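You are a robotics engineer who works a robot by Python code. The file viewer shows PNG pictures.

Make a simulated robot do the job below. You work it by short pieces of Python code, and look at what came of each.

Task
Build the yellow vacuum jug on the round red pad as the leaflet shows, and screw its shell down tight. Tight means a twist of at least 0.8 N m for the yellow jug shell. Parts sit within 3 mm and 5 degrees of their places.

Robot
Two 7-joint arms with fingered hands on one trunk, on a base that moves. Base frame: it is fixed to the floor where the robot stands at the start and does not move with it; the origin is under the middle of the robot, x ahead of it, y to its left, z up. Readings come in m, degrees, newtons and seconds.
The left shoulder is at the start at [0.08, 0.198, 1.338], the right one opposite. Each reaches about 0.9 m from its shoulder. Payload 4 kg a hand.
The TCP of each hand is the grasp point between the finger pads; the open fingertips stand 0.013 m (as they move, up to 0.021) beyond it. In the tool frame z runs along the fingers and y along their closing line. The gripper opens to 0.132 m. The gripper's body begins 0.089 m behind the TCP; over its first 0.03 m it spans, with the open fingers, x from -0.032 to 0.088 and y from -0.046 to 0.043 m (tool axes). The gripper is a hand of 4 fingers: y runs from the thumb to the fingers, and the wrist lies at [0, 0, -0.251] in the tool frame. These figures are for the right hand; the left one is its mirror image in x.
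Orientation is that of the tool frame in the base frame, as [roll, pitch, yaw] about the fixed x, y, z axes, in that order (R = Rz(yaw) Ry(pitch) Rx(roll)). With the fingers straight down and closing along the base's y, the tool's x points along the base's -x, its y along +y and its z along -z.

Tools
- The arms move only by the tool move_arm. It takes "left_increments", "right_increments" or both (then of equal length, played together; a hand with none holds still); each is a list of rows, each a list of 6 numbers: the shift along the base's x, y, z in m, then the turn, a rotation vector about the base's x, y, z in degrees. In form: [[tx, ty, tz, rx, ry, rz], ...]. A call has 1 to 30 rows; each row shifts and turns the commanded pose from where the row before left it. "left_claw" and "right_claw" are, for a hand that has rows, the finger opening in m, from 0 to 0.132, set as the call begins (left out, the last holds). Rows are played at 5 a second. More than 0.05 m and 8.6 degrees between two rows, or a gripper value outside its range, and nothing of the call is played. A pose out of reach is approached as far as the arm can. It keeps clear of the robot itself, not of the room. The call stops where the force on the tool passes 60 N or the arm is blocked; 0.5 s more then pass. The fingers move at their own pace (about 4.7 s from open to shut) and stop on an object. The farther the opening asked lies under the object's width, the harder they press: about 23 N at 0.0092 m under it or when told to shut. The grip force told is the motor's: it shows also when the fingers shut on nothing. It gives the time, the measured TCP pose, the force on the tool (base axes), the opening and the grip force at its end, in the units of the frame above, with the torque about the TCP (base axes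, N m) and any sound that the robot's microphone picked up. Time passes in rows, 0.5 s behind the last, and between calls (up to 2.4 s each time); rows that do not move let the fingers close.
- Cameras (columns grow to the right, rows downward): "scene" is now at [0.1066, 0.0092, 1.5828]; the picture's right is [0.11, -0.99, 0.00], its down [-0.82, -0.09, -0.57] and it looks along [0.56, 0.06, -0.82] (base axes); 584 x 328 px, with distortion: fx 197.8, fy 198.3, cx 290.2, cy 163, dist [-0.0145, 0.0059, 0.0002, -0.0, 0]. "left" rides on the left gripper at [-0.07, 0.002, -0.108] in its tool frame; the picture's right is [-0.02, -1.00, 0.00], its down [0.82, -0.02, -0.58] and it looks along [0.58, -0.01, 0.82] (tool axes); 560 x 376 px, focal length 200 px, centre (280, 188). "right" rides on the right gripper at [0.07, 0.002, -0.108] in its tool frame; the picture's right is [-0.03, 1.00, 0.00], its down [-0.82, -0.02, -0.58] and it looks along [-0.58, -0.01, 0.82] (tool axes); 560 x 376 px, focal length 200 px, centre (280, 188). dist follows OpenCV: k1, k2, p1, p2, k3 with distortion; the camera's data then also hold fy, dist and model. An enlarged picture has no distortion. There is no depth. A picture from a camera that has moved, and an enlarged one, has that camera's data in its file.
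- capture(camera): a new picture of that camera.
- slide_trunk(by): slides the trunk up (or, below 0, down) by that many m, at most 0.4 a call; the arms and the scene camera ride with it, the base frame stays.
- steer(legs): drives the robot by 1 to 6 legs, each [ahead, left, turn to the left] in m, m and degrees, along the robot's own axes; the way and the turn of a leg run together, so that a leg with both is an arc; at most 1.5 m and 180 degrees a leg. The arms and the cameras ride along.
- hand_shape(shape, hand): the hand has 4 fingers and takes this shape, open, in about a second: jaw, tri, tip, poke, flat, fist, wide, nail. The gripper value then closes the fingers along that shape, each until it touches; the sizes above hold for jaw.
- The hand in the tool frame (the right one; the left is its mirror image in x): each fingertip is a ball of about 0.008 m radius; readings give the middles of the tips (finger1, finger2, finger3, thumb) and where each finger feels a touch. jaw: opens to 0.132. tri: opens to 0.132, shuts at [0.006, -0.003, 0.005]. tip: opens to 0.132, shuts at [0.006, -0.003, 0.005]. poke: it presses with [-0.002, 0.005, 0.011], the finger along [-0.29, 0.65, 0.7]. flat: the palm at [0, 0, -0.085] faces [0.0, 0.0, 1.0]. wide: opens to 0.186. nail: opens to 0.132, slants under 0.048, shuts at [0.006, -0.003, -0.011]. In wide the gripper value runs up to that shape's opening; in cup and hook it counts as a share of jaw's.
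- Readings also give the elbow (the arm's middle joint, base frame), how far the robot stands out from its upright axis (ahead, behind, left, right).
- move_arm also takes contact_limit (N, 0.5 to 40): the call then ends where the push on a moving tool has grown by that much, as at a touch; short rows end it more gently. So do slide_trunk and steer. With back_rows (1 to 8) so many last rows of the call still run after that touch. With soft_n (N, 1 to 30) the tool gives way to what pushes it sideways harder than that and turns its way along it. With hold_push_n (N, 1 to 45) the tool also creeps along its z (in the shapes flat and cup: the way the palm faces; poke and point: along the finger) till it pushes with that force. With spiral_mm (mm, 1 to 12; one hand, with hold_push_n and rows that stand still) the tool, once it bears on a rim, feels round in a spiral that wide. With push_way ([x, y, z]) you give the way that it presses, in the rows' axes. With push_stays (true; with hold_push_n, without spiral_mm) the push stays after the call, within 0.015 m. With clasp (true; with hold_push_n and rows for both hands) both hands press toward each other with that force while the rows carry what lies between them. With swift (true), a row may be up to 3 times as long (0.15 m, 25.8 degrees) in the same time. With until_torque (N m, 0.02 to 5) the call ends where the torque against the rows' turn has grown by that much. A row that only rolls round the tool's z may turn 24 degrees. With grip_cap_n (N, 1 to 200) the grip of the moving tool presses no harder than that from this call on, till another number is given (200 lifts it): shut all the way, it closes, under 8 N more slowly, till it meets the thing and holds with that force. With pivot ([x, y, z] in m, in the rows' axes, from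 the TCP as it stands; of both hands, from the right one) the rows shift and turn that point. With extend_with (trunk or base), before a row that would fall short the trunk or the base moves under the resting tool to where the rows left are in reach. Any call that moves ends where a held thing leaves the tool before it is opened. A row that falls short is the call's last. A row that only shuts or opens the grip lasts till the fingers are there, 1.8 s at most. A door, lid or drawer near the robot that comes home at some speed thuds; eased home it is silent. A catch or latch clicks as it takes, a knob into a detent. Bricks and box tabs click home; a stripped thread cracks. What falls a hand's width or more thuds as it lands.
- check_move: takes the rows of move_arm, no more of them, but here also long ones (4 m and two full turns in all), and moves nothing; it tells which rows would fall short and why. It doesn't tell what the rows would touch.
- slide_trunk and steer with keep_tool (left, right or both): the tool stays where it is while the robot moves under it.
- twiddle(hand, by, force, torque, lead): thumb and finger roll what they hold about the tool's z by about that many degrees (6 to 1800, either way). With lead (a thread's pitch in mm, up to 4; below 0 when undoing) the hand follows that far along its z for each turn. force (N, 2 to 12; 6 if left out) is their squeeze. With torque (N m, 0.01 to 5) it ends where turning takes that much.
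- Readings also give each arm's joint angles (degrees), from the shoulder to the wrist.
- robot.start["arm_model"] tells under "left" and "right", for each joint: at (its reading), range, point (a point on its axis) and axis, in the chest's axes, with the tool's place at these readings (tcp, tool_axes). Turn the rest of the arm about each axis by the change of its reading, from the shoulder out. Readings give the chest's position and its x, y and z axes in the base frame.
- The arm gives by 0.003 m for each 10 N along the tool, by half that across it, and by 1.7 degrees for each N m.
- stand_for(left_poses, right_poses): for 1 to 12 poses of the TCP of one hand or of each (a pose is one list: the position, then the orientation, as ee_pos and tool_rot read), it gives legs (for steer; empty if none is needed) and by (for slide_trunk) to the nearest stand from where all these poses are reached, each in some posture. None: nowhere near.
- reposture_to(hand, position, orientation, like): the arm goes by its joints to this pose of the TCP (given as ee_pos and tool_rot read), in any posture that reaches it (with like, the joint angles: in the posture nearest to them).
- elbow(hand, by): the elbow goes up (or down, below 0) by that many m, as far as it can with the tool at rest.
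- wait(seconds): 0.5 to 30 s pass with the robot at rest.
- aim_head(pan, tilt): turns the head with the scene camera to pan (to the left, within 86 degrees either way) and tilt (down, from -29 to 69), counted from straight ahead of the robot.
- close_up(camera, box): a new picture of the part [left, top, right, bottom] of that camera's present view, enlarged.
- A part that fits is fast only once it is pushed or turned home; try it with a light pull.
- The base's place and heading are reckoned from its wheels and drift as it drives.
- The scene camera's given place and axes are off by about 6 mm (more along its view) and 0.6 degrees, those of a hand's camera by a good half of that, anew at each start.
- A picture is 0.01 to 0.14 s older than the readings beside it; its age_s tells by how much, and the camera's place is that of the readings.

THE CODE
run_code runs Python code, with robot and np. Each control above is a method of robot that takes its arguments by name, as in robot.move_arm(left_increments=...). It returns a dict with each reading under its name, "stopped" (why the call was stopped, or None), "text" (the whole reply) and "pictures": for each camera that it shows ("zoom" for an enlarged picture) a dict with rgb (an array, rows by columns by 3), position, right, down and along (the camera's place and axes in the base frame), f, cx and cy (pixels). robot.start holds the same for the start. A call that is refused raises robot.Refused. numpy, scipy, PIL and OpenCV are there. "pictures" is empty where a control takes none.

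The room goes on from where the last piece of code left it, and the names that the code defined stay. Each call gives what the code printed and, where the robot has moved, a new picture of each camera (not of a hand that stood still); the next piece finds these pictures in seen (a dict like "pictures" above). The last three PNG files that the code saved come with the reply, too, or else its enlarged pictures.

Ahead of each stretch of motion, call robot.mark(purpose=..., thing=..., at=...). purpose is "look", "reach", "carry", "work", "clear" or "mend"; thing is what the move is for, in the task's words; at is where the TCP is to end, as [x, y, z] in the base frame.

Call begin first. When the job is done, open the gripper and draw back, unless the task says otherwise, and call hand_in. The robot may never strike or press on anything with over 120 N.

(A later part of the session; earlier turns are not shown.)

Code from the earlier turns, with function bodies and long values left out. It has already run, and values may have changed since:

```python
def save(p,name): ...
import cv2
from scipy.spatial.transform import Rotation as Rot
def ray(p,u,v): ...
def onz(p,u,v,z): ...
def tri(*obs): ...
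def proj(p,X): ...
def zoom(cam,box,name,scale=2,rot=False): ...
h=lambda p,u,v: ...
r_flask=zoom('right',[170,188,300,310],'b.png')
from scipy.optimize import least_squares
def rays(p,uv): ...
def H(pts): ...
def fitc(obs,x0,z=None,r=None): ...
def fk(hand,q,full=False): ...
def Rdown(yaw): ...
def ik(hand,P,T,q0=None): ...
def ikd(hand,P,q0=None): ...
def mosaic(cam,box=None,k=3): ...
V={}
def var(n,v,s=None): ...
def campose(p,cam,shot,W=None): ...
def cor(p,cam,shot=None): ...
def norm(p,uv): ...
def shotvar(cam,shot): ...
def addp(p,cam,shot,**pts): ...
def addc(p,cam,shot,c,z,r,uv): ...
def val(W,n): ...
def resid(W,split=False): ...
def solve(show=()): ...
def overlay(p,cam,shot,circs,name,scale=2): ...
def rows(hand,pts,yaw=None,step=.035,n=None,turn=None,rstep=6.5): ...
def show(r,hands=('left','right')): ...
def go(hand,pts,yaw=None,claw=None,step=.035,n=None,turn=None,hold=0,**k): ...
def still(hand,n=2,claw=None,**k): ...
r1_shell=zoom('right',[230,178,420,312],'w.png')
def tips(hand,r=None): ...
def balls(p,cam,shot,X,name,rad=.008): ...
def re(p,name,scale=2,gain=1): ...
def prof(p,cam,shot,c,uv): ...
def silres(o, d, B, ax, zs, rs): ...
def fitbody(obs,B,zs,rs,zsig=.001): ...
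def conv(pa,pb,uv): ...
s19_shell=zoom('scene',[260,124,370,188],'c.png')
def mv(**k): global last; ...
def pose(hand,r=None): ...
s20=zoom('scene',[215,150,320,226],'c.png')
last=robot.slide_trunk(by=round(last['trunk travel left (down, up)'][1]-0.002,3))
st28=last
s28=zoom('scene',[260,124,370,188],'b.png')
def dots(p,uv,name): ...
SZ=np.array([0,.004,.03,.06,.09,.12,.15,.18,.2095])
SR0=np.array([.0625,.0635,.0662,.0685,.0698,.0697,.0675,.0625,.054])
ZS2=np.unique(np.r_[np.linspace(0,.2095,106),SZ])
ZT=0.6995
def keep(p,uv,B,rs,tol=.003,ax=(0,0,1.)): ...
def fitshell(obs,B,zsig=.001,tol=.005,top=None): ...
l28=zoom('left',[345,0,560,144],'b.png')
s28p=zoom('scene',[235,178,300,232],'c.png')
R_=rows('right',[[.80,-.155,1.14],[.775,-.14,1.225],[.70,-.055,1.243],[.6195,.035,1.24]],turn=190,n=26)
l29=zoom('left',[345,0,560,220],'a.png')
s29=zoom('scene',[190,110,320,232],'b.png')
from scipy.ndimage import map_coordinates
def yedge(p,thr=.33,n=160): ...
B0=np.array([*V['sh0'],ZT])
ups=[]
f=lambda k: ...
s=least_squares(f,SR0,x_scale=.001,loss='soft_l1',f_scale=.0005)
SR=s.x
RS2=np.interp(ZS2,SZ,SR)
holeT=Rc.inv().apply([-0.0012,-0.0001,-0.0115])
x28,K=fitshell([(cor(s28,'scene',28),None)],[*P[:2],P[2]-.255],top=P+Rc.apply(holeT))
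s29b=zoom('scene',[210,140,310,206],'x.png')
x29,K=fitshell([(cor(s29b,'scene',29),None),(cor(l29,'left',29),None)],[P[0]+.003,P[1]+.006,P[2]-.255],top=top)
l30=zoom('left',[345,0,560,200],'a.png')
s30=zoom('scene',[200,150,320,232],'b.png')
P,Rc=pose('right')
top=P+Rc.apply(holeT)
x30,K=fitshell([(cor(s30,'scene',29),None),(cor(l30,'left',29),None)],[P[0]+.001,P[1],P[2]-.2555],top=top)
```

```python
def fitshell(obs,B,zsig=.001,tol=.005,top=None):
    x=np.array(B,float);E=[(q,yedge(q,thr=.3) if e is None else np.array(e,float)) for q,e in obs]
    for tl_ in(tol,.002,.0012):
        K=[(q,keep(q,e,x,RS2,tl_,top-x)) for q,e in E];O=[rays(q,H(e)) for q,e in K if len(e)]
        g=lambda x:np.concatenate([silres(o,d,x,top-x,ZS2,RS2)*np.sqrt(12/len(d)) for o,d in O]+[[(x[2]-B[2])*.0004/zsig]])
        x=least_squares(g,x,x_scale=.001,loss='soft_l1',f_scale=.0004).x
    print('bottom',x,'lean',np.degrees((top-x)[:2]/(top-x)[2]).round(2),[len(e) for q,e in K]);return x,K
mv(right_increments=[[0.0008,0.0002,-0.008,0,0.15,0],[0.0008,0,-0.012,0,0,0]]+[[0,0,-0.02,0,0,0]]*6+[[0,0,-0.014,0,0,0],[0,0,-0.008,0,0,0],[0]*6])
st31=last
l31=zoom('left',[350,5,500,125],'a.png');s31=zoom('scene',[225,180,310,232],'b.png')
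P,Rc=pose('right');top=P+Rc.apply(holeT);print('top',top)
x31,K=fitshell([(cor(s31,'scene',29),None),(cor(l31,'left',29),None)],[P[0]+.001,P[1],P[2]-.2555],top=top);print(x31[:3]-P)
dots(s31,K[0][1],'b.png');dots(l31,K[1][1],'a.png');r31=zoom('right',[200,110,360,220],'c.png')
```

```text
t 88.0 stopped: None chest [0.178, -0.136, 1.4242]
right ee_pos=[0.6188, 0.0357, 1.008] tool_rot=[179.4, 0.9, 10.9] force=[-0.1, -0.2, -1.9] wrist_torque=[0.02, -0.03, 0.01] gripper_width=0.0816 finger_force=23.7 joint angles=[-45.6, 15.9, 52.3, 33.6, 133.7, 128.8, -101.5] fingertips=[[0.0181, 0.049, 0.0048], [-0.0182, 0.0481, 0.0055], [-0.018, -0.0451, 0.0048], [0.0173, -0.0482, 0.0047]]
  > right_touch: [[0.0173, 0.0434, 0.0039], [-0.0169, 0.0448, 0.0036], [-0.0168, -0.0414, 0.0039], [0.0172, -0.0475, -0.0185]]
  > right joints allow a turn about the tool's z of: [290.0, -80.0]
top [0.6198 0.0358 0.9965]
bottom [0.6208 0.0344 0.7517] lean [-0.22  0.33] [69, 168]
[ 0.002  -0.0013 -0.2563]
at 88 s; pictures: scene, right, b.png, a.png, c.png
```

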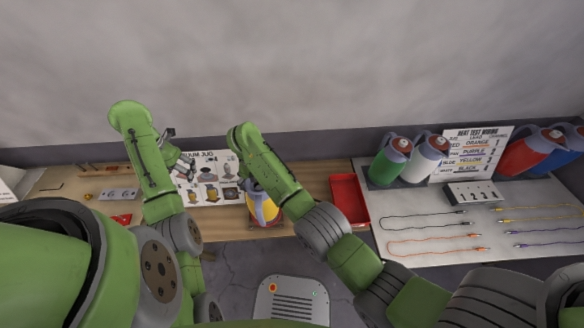

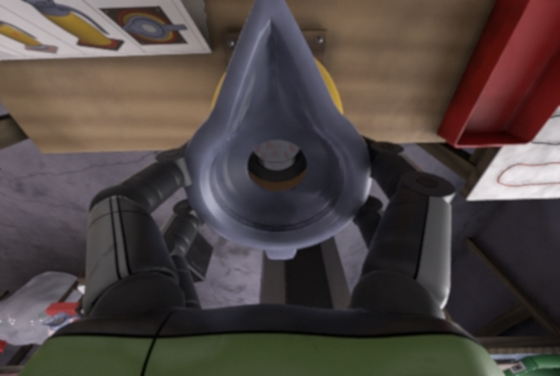

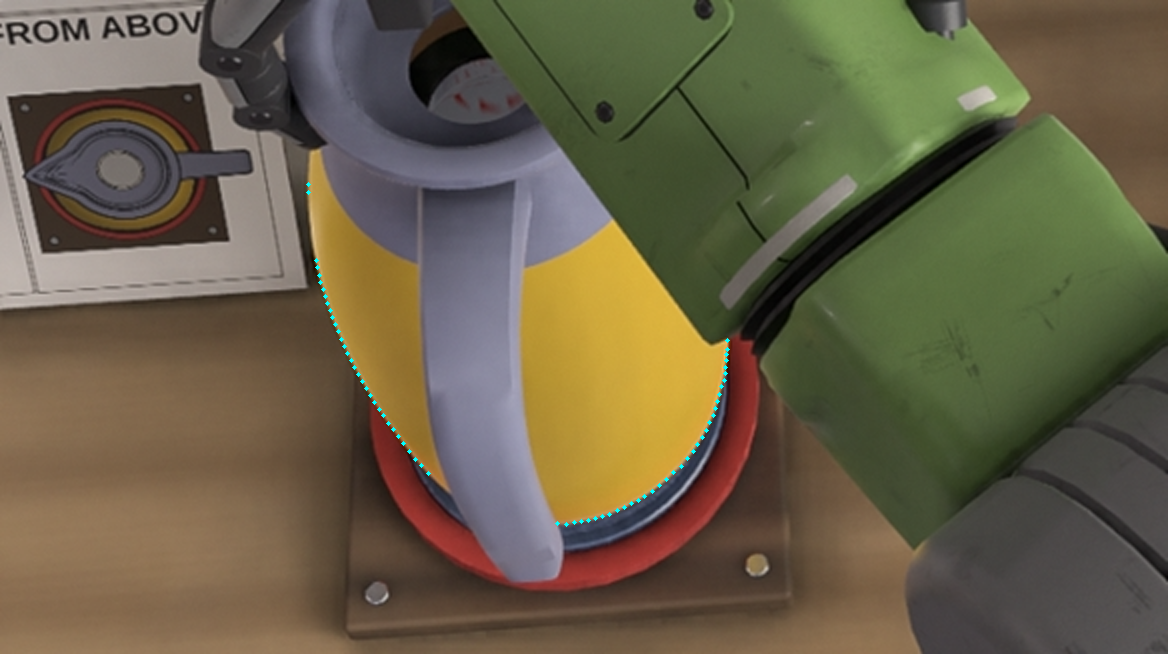

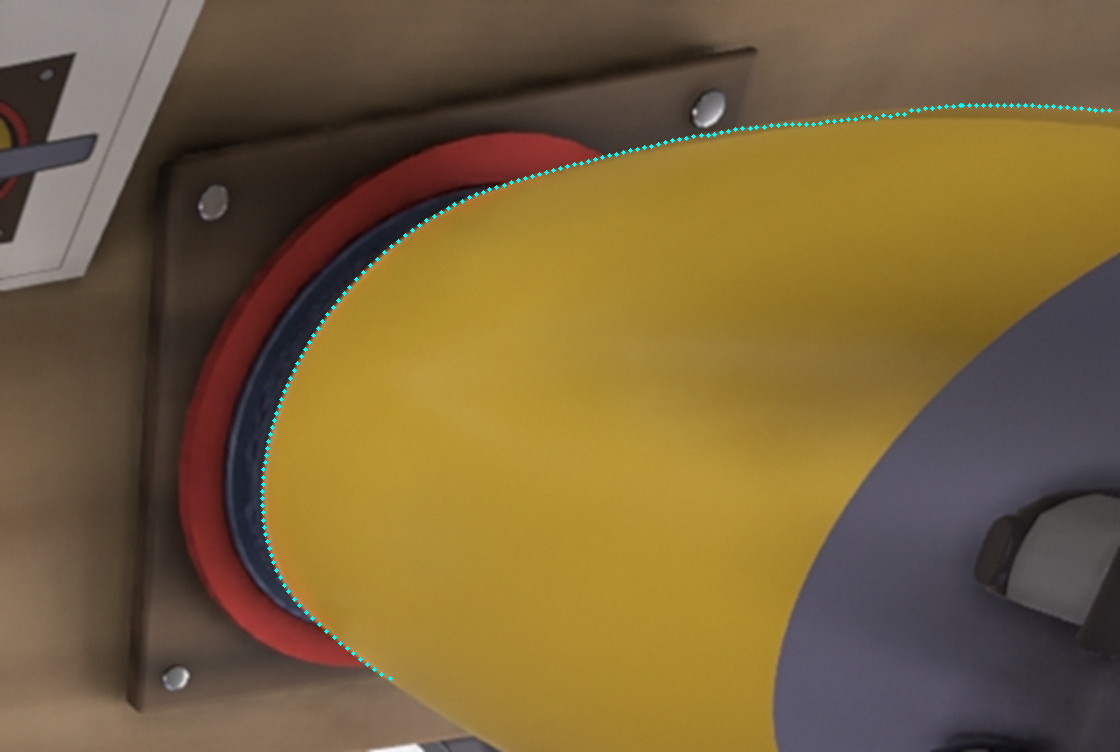

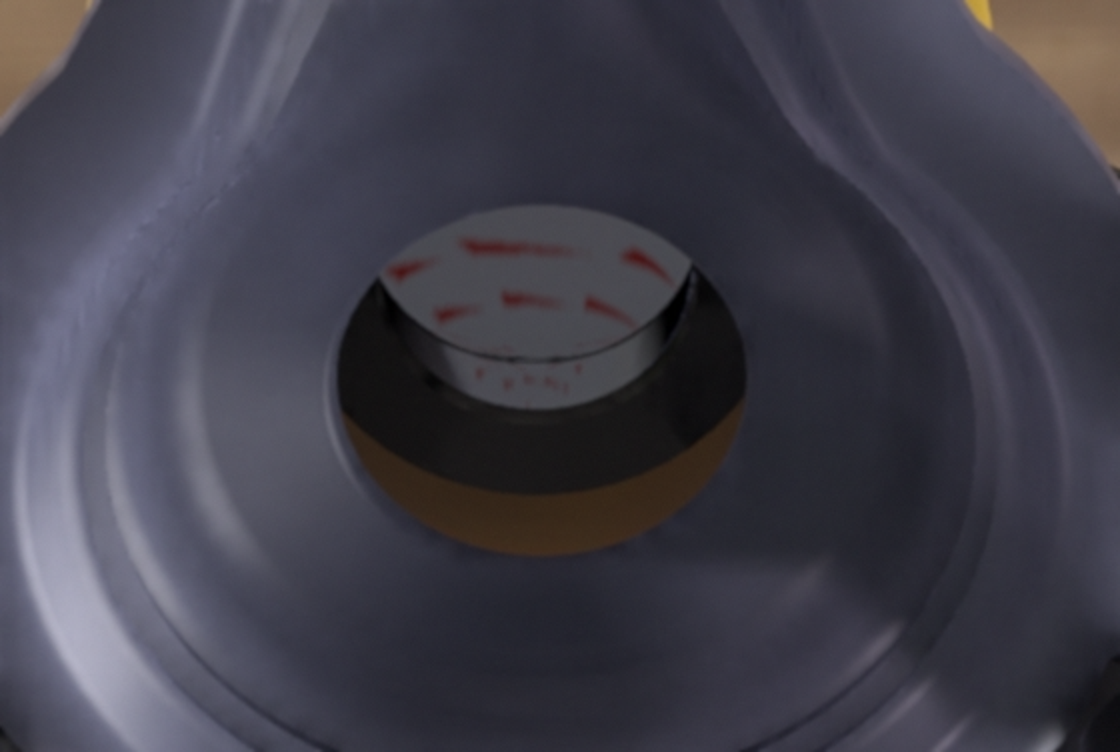

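```python
addp(l31,'left',31,FL=(213,202),FR=(708,108),NL=(176,678));addp(s31,'scene',31,NL=(376,593),NR=(757,565))
solve(['base','ring'])
x31,K=fitshell([(cor(s31,'scene',31),None),(cor(l31,'left',31),None)],[P[0]+.001,P[1],P[2]-.2557],top=top)
print('ring',fitc([(cor(r31,'right',31),H([(348,418),(400,461),(470,487),(540,494),(610,484),(680,453),(738,405)]))],[.62,.035,.97,.03],z=.970,r=V['ro_r'][0]))
print('hole',fitc([(cor(r31,'right',31),H([(337,378),(395,260),(540,205),(685,258),(748,378),(690,500),(545,556),(398,503)]))],[.62,.035,.99,.02],r=V['sh_r'][0]))
```

```text
rms 0.7801899858131016
  big ('left', 23, ('flm', 'fm_z+dzf', 'fi_r')) [-5.7 -0.6 -0.2 -0.3 -1. ]
base [0.6195 0.0351] +- [0.0004 0.0003]
ring [0.62   0.0342] +- [0.0005 0.0004]
bottom [0.6207 0.0343 0.7522] lean [-0.21  0.35] [63, 164]
ring (array([0.6189, 0.035 , 0.97  , 0.0299]), 0.0001639998045350365)
hole (array([0.6195, 0.0342, 0.996 , 0.0207]), 0.00016926157436025917)
at 88 s; pictures: none, as the robot has not moved
```

```python
mv(right_increments=[[-0.0003,0.0004,-0.004,0.1,0.2,0],[0,0,-0.004,0,0,0]]+[[0,0,-0.0015,0,0,0]]*12,contact_limit=5)
def look(tag):
    global l_,s_,r_
    l_=zoom('left',[350,5,500,125],'a.png');s_=zoom('scene',[225,180,310,232],'b.png');r_=zoom('right',[110,0,450,270],'c.png')
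    P,Rc=pose('right');top=P+Rc.apply(holeT);print('top',top)
    x,K=fitshell([(cor(s_,'scene',31),None),(cor(l_,'left',31),None)],[.62,.035,P[2]-.2557],top=top)
    LOG[tag]=(last,l_,s_,r_,x)
LOG={};look(32)
```

```text
t 90.2 stopped: stopped in row 8 (right hand): the force on the tool changed by as much as was asked; the commanded pose now lies on the row's line, as far along as the tool got chest [0.1778, -0.1358, 1.4242]
right ee_pos=[0.619, 0.0371, 0.9947] tool_rot=[179.2, 1.4, 11.0] force=[-1.2, 1.0, -0.6] wrist_torque=[-0.04, -0.12, 0.03] gripper_width=0.0814 finger_force=23.1 joint angles=[-45.6, 16.9, 49.5, 33.6, 135.3, 126.6, -100.1] fingertips=[[0.0181, 0.049, 0.0048], [-0.0182, 0.0481, 0.0055], [-0.018, -0.0451, 0.0048], [0.0188, -0.0479, 0.0051]]
  > right_touch: [[0.0166, 0.044, 0.0047], [-0.0164, 0.0445, 0.0034], [-0.0169, -0.0416, 0.004], [0.0168, -0.0465, -0.0189]]
  > right joints allow a turn about the tool's z of: [280.0, -80.0]
  > stopped in row 8 (right hand): the force on the tool changed by as much as was asked; the commanded pose now lies on the row's line, as far along as the tool got
top [0.6199 0.0372 0.9832]
bottom [0.6201 0.035  0.7387] lean [-0.03  0.5 ] [65, 168]
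at 90 s; pictures: scene, right, a.png, b.png, c.png
```

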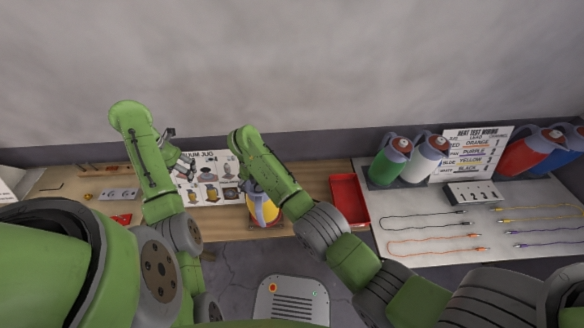

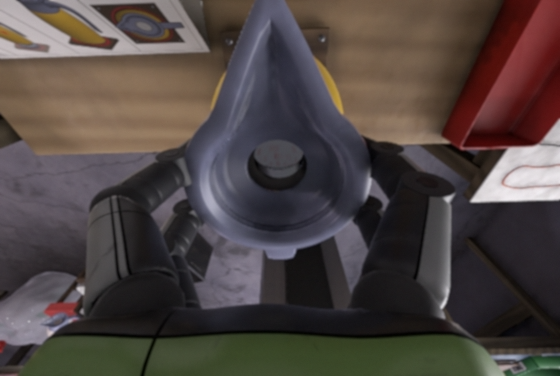

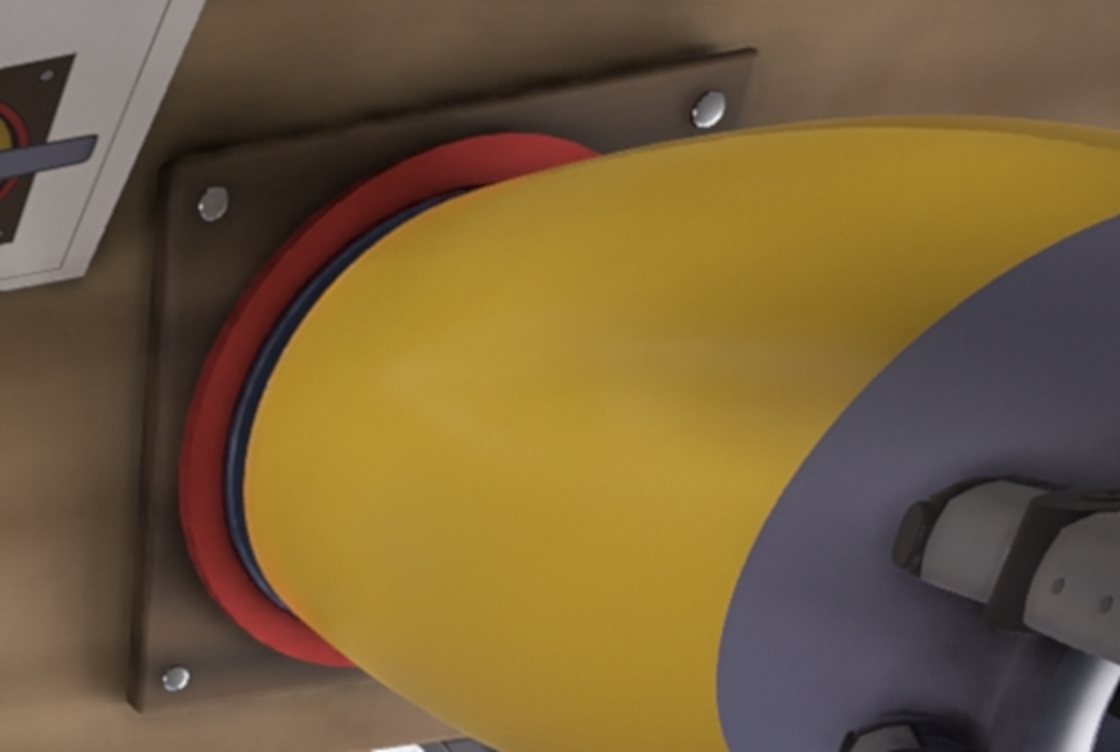

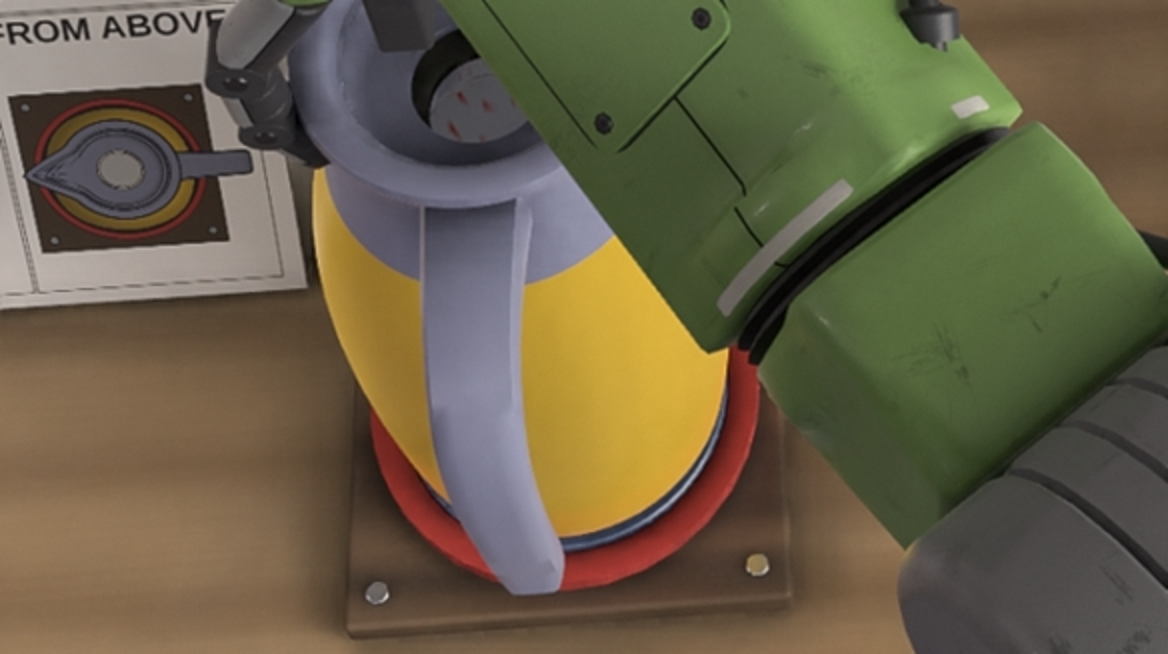

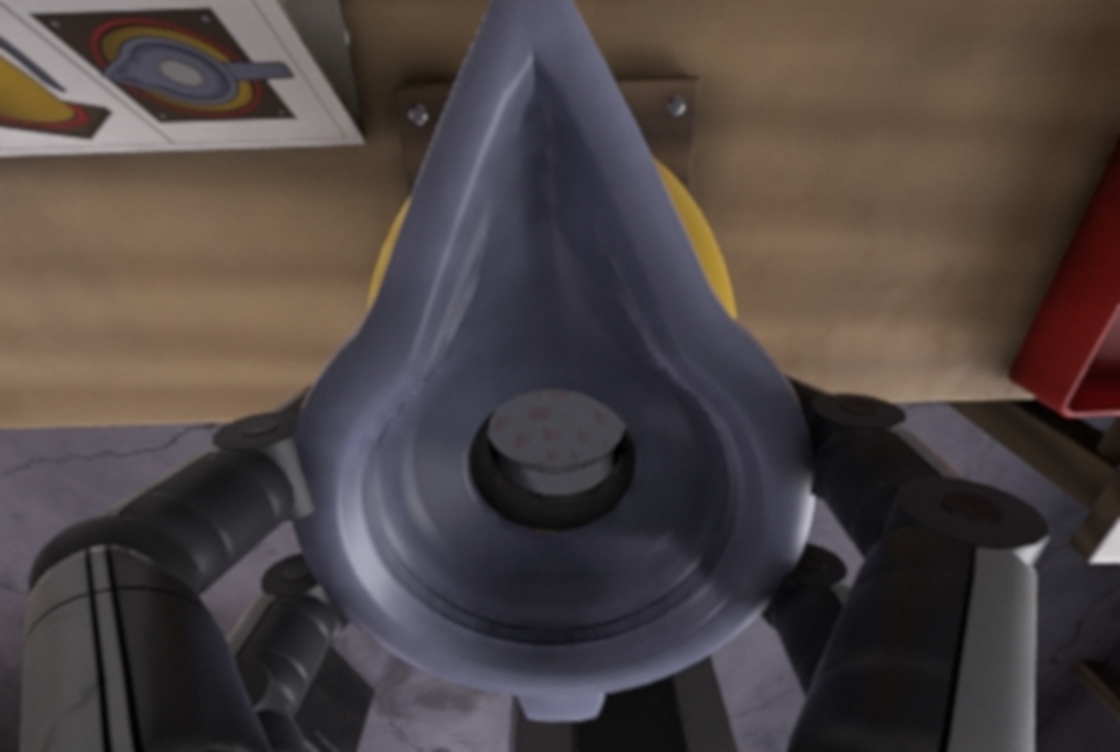

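```python
robot.mark(purpose='work',thing='yellow jug shell',at=[0.6195,0.035,0.985])
mv(right_increments=[[0,-0.0005,0,0,0,-4]]+[[0,0,0,0,0,-8]]*12,hold_push_n=4,until_torque=0.5,pivot=[0.0009,-0.0006,0])
look(33)
```

```text
t 93.2 stopped: None chest [0.1776, -0.1357, 1.4243]
right ee_pos=[0.6192, 0.0363, 0.9942] tool_rot=[179.5, 1.0, -89.0] force=[-0.3, 2.3, 1.6] wrist_torque=[0.03, 0.2, 0.1] gripper_width=0.0814 finger_force=23.1 joint angles=[-45.0, 19.2, 36.1, 50.2, 132.2, 132.9, -4.7] fingertips=[[0.0181, 0.049, 0.0048], [-0.0182, 0.0481, 0.0055], [-0.018, -0.0451, 0.0048], [0.0188, -0.0479, 0.0051]]
  > right_touch: [[0.017, 0.0446, 0.004], [-0.0173, 0.0436, 0.0045], [-0.016, -0.0421, 0.0042], [0.0166, -0.0473, -0.019]]
  > right joints allow a turn about the tool's z of: [180.0, -180.0]
top [0.6192 0.0353 0.9827]
bottom [0.62   0.0351 0.7376] lean [-0.19  0.04] [82, 151]
at 93 s; pictures: scene, right, a.png, b.png, c.png
```

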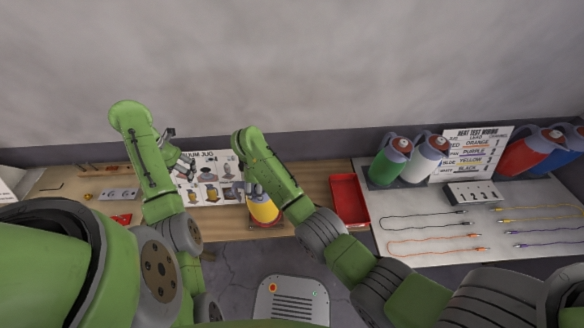

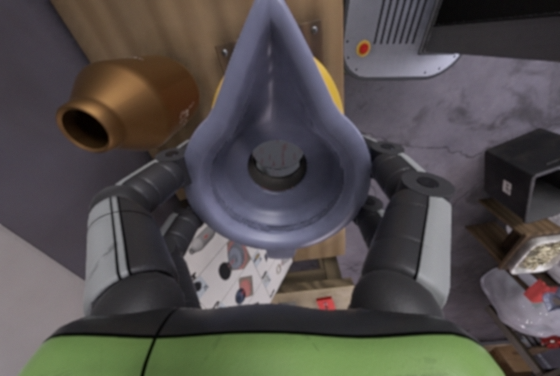

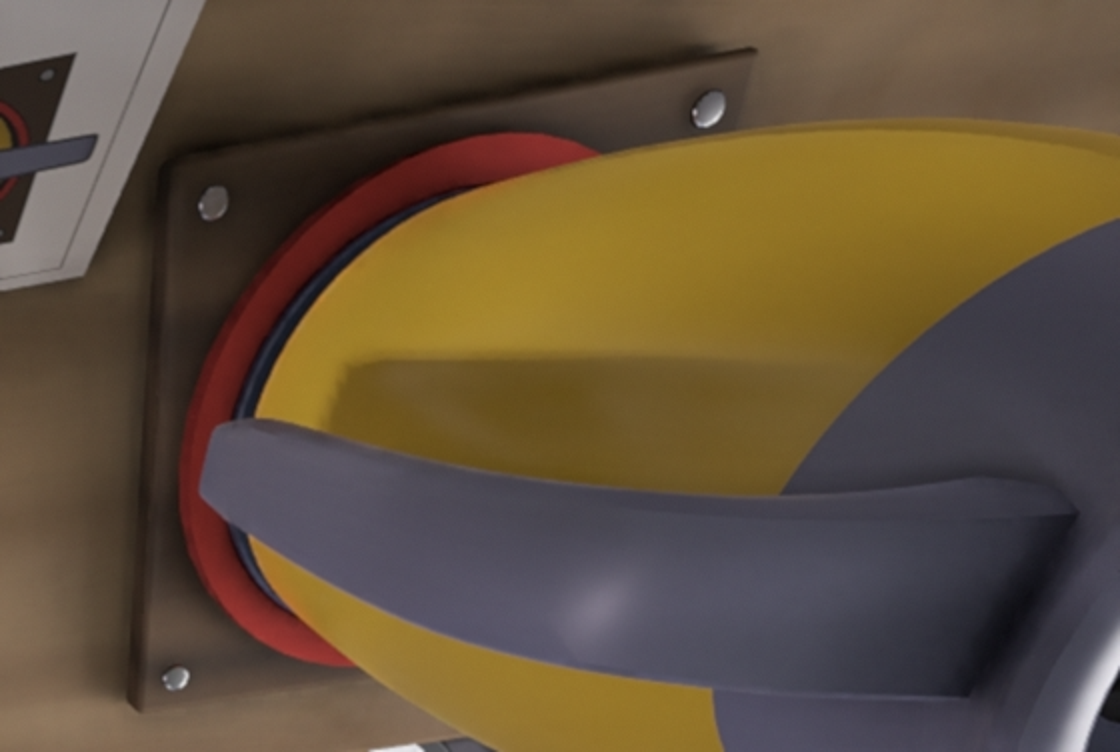

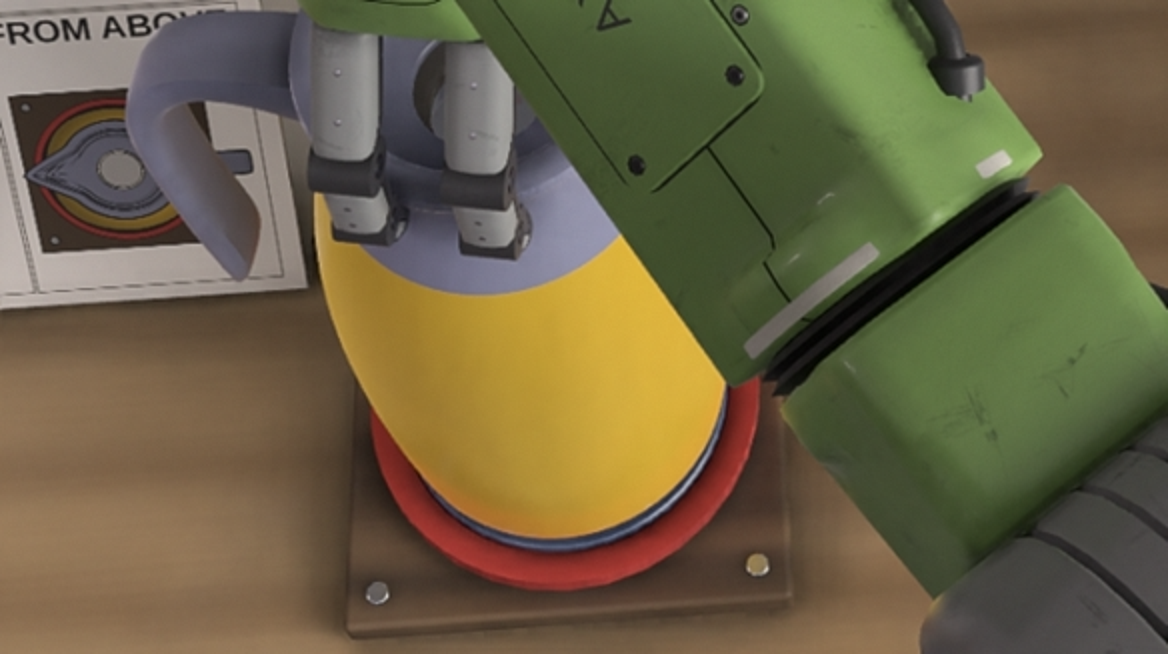

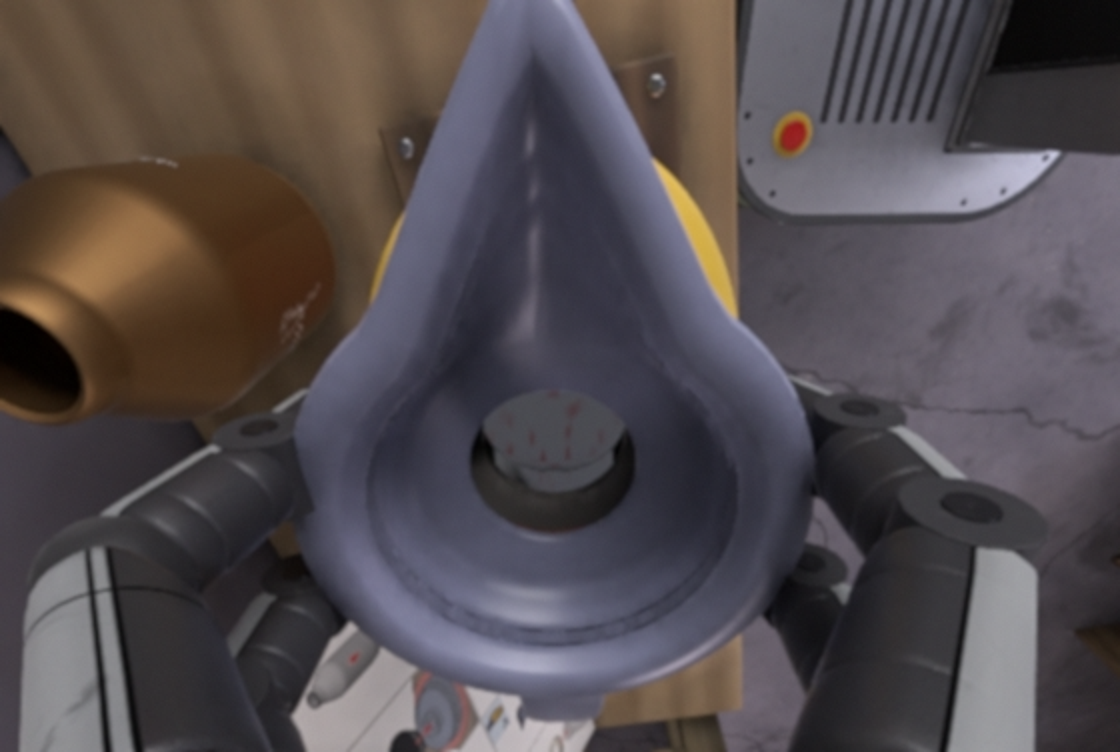

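```python
q=cor(s_,'scene',31);rm=0
for uv in[(127,115),(160,185),(205,245),(240,280)]:
    o,d=ray(q,*H(uv));X=o+d*(0.6195-0.012-o[0])/d[0];rr=np.linalg.norm(X[:2]-V['base']);rm=max(rm,rr);print(X,rr)
if rm<0.128:
    mv(right_increments=[[0,0.0005,0,0,0,-4]]+[[0,0,0,0,0,-8]]*20,hold_push_n=4,until_torque=0.5,pivot=[0.0,-0.001,0])
    look(34)
```

```text
[0.6075 0.1482 0.9607] 0.11381086857011612
[0.6075 0.1503 0.9088] 0.11585290719361617
[0.6075 0.1459 0.8612] 0.11145418172108111
[0.6075 0.1397 0.8323] 0.10529797033549838
t 97.9 stopped: None chest [0.1775, -0.1355, 1.4242]
right ee_pos=[0.619, 0.0341, 0.9905] tool_rot=[179.6, 0.8, 106.9] force=[-1.4, 1.3, 0.1] wrist_torque=[0.17, -0.05, 0.07] gripper_width=0.0811 finger_force=22.6 joint angles=[-45.9, 27.5, 14.6, 67.7, 124.0, 141.3, 153.7] fingertips=[[0.0181, 0.049, 0.0048], [-0.0182, 0.0481, 0.0055], [-0.018, -0.0451, 0.0048], [0.0188, -0.0479, 0.0051]]
  > right_touch: [[0.0173, 0.0439, 0.0039], [-0.0171, 0.0435, 0.0039], [-0.0176, -0.0432, 0.0038], [0.0175, -0.0473, -0.0184]]
  > right joints allow a turn about the tool's z of: [20.0, -340.0]
top [0.6187 0.0351 0.979 ]
bottom [0.6206 0.0351 0.7353] lean [-0.45  0.01] [81, 161]
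at 98 s; pictures: scene, right, a.png, b.png, c.png
```

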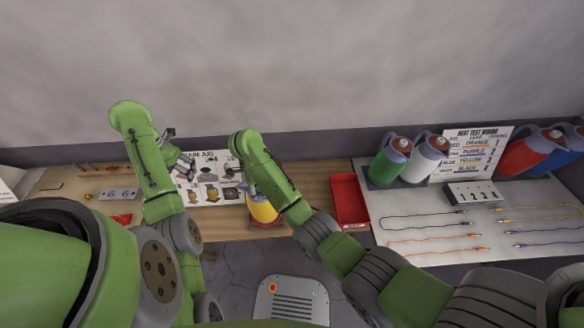

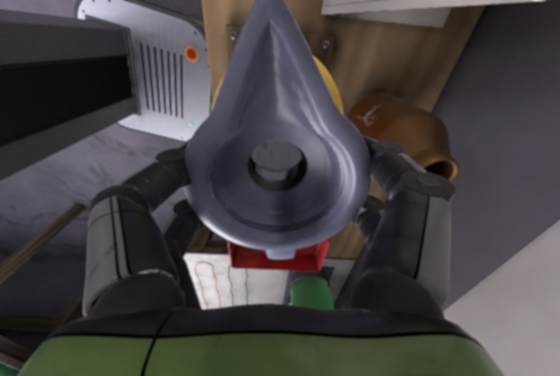

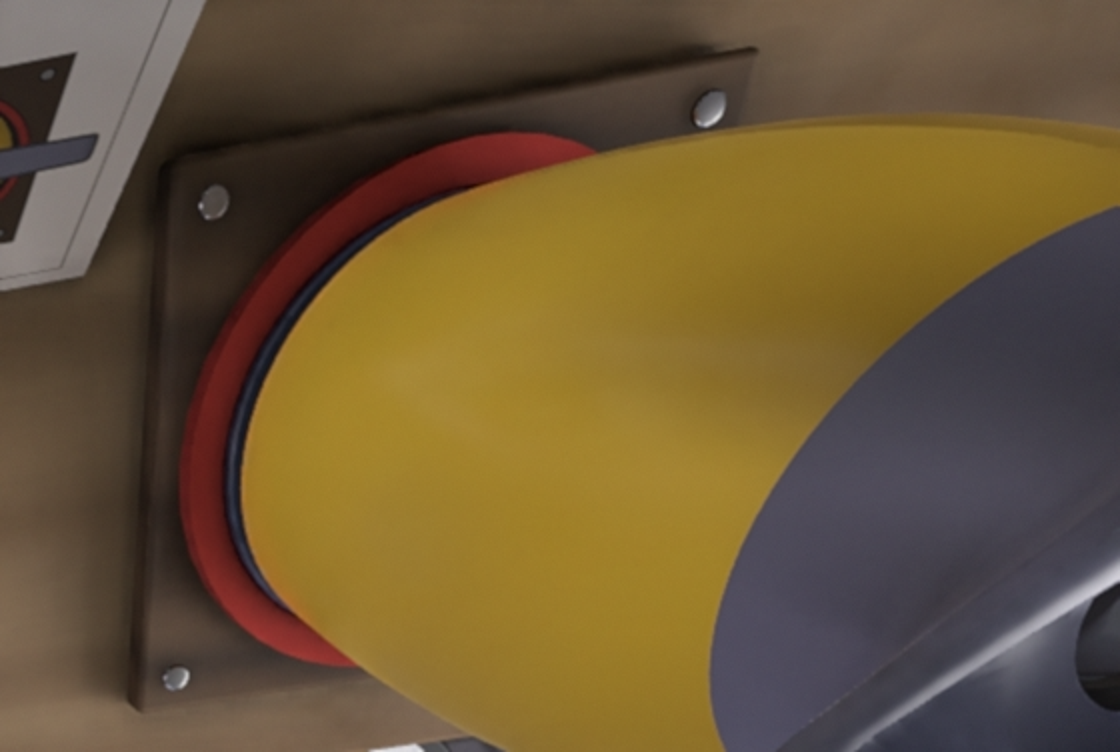

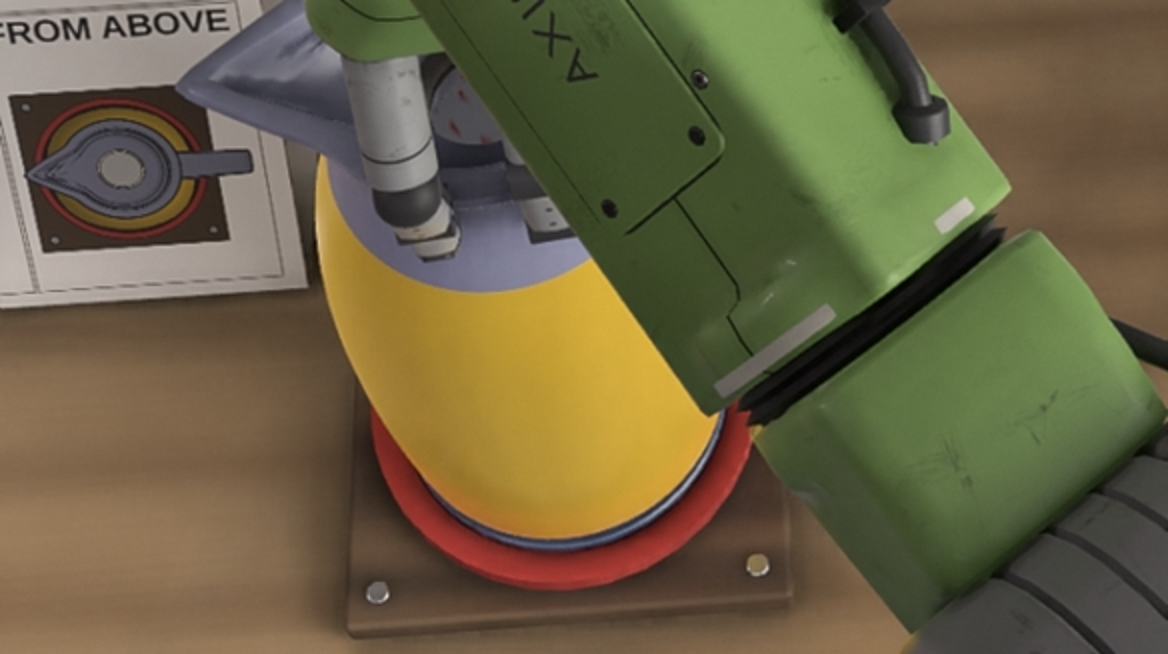

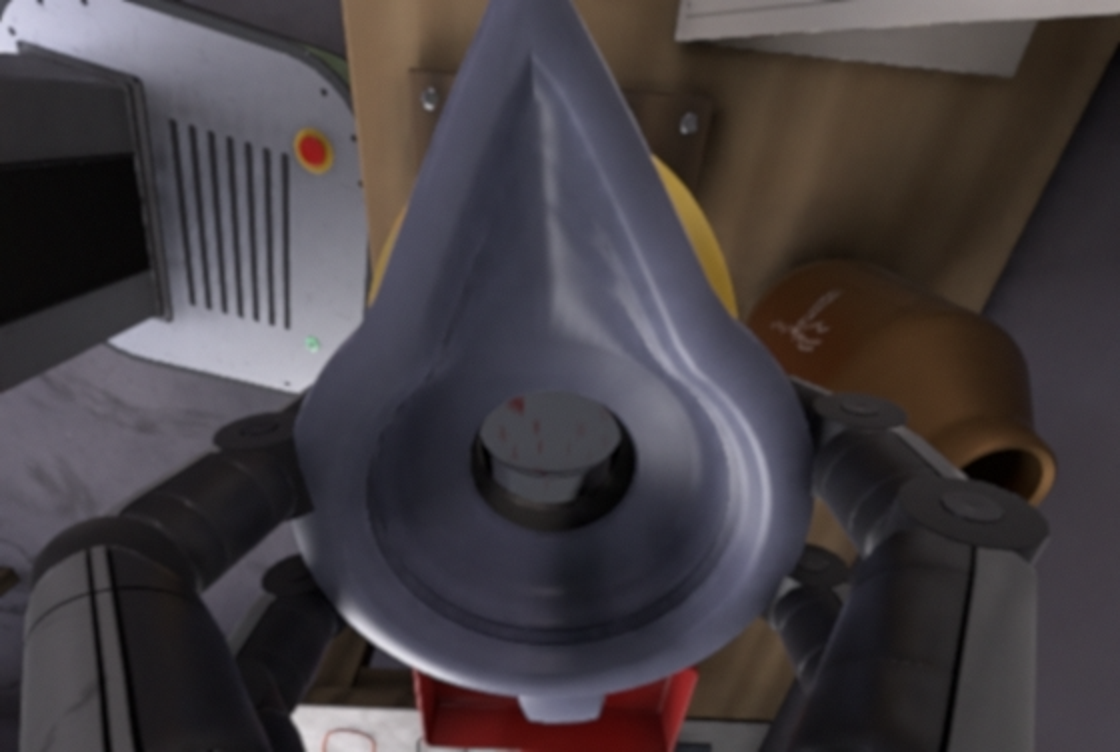

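```python
def regrip(back=180):
    P,Rc=pose('right');yaw=Rc.as_euler('xyz',degrees=True)[2]
    robot.mark(purpose='reach',thing='yellow jug shell',at=[*V['base'],P[2]])
    still('right',2,claw=0.124)
    P1,Rc=pose('right');rv=np.degrees((Rot.from_matrix(Rdown(yaw))*Rc.inv()).as_rotvec());d=V['base']-P1[:2]
    R_=[[d[0]/2,d[1]/2,.012,*(rv/2)],[d[0]/2,d[1]/2,.02,*(rv/2)],[0,0,.012,0,0,6]]
    n=int(np.ceil((back-12)/22));R_+=[[0,0,0,0,0,(back-12)/n]]*n
    R_+=[[0,0,-.004,0,0,6],[0,0,-.012,0,0,0],[0,0,-.018,0,0,0],[0,0,-.010+P[2]-P1[2],0,0,0]]
    try: mv(right_increments=R_)
    except robot.Refused as e:
        print('refused',e);return False
    return not last['stopped'] and np.linalg.norm(last['right_force'])<3
ok=regrip()
r35=zoom('right',[110,0,450,270],'a.png');l35=zoom('left',[350,5,560,160],'b.png')
```

```text
t 99.7 stopped: None chest [0.1779, -0.1359, 1.4242]
right ee_pos=[0.6205, 0.034, 0.9902] tool_rot=[179.5, 1.0, 107.0] force=[-0.1, -1.3, -0.4] wrist_torque=[0.0, 0.0, -0.02] gripper_width=0.1246 finger_force=0.1 joint angles=[-45.9, 27.8, 14.4, 67.3, 123.9, 141.2, 153.7] fingertips=[[0.018, 0.0701, 0.005], [-0.019, 0.0706, 0.0054], [-0.0179, -0.0693, 0.0053], [0.0198, -0.0698, 0.0056]]
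  > left_mean force: [-0.12, -0.19, 0.05]
  > right_mean force: [-0.4, 0.28, 0.5]
  > right joints allow a turn about the tool's z of: [20.0, -340.0]
t 102.9 stopped: None chest [0.1782, -0.1359, 1.4279]
right ee_pos=[0.6202, 0.0353, 0.9895] tool_rot=[179.6, -0.1, -73.1] force=[0.3, 0.3, -0.3] wrist_torque=[0.02, -0.04, 0.02] gripper_width=0.1246 finger_force=0.1 joint angles=[-45.5, 17.1, 43.4, 41.4, 134.4, 127.9, -17.2] fingertips=[[0.018, 0.0701, 0.005], [-0.019, 0.0706, 0.0054], [-0.0179, -0.0693, 0.0053], [0.0198, -0.0698, 0.0056]]
  > right joints allow a turn about the tool's z of: [200.0, -160.0]
at 103 s; pictures: scene, right, a.png, b.png
```

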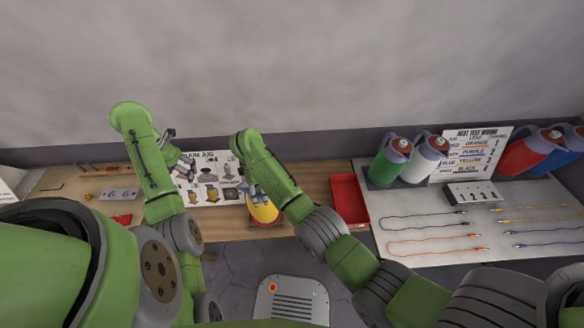

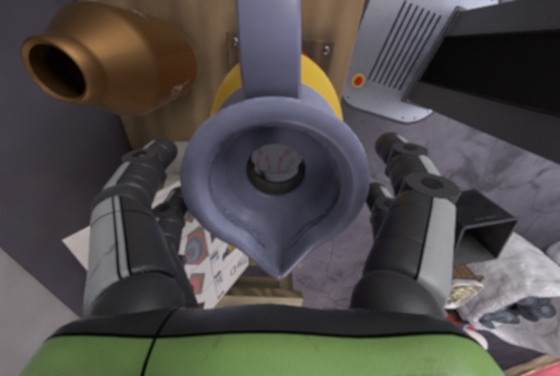

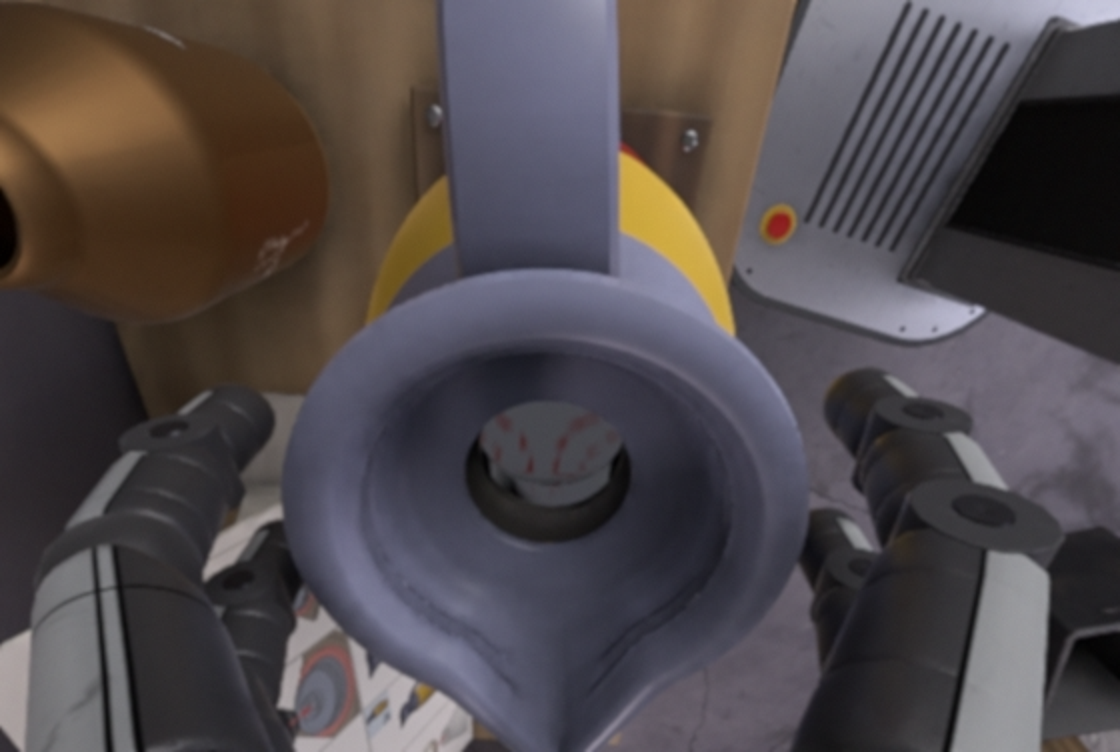

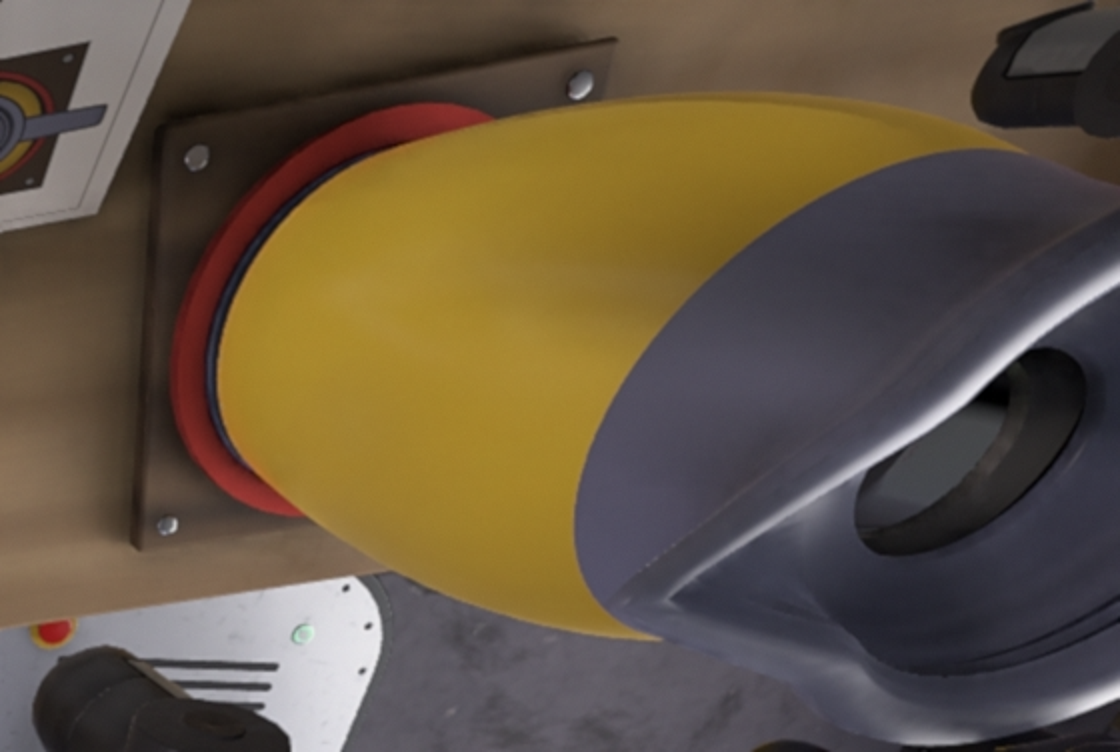

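```python
still('right',3,claw=0.06)
robot.mark(purpose='work',thing='yellow jug shell',at=[0.6195,0.035,0.987])
mv(right_increments=[[0,0,0,0,0,-6]]*30,hold_push_n=4,until_torque=0.4)
look(36)
```

```text
t 105.3 stopped: None chest [0.1784, -0.1358, 1.4278]
right ee_pos=[0.6198, 0.0359, 0.9894] tool_rot=[179.3, 0.0, -72.9] force=[-0.3, 0.5, -1.4] wrist_torque=[-0.05, 0.32, 0.05] gripper_width=0.0803 finger_force=22.8 joint angles=[-45.3, 17.4, 43.1, 41.1, 134.8, 127.9, -17.3] fingertips=[[0.0175, 0.047, 0.0054], [-0.0178, 0.0464, 0.0063], [-0.018, -0.0468, 0.0052], [0.0191, -0.0481, 0.0054]]
  > left_mean force: [-0.13, 0.19, 0.08]
  > right_mean force: [-0.2, 0.05, -0.18]
  > right_touch: [[0.0173, 0.043, 0.0046], [-0.0175, 0.0428, 0.0046], [-0.0169, -0.0419, 0.0043], [0.017, -0.0465, -0.0196]]
  > right joints allow a turn about the tool's z of: [200.0, -160.0]
t 111.8 stopped: None chest [0.176, -0.1371, 1.4274]
right ee_pos=[0.6215, 0.0359, 0.9869] tool_rot=[179.4, 0.1, 106.8] force=[-1.3, 1.4, 5.3] wrist_torque=[0.02, -0.15, 0.07] gripper_width=0.0797 finger_force=22.9 joint angles=[-45.6, 25.9, 18.3, 63.5, 128.3, 136.4, 157.4] fingertips=[[0.0175, 0.047, 0.0054], [-0.0181, 0.0482, 0.0047], [-0.018, -0.0468, 0.0052], [0.0183, -0.0483, 0.0043]]
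  > right_touch: [[0.0172, 0.0432, 0.0042], [-0.017, 0.0428, 0.0044], [-0.0169, -0.0421, 0.0043], [0.017, -0.0464, -0.0204]]
  > right joints allow a turn about the tool's z of: [10.0, -340.0]
top [0.6212 0.0371 0.9754]
bottom [0.6189 0.035  0.737 ] lean [0.56 0.5 ] [58, 57]
at 112 s; pictures: scene, right, a.png, b.png, c.png
```

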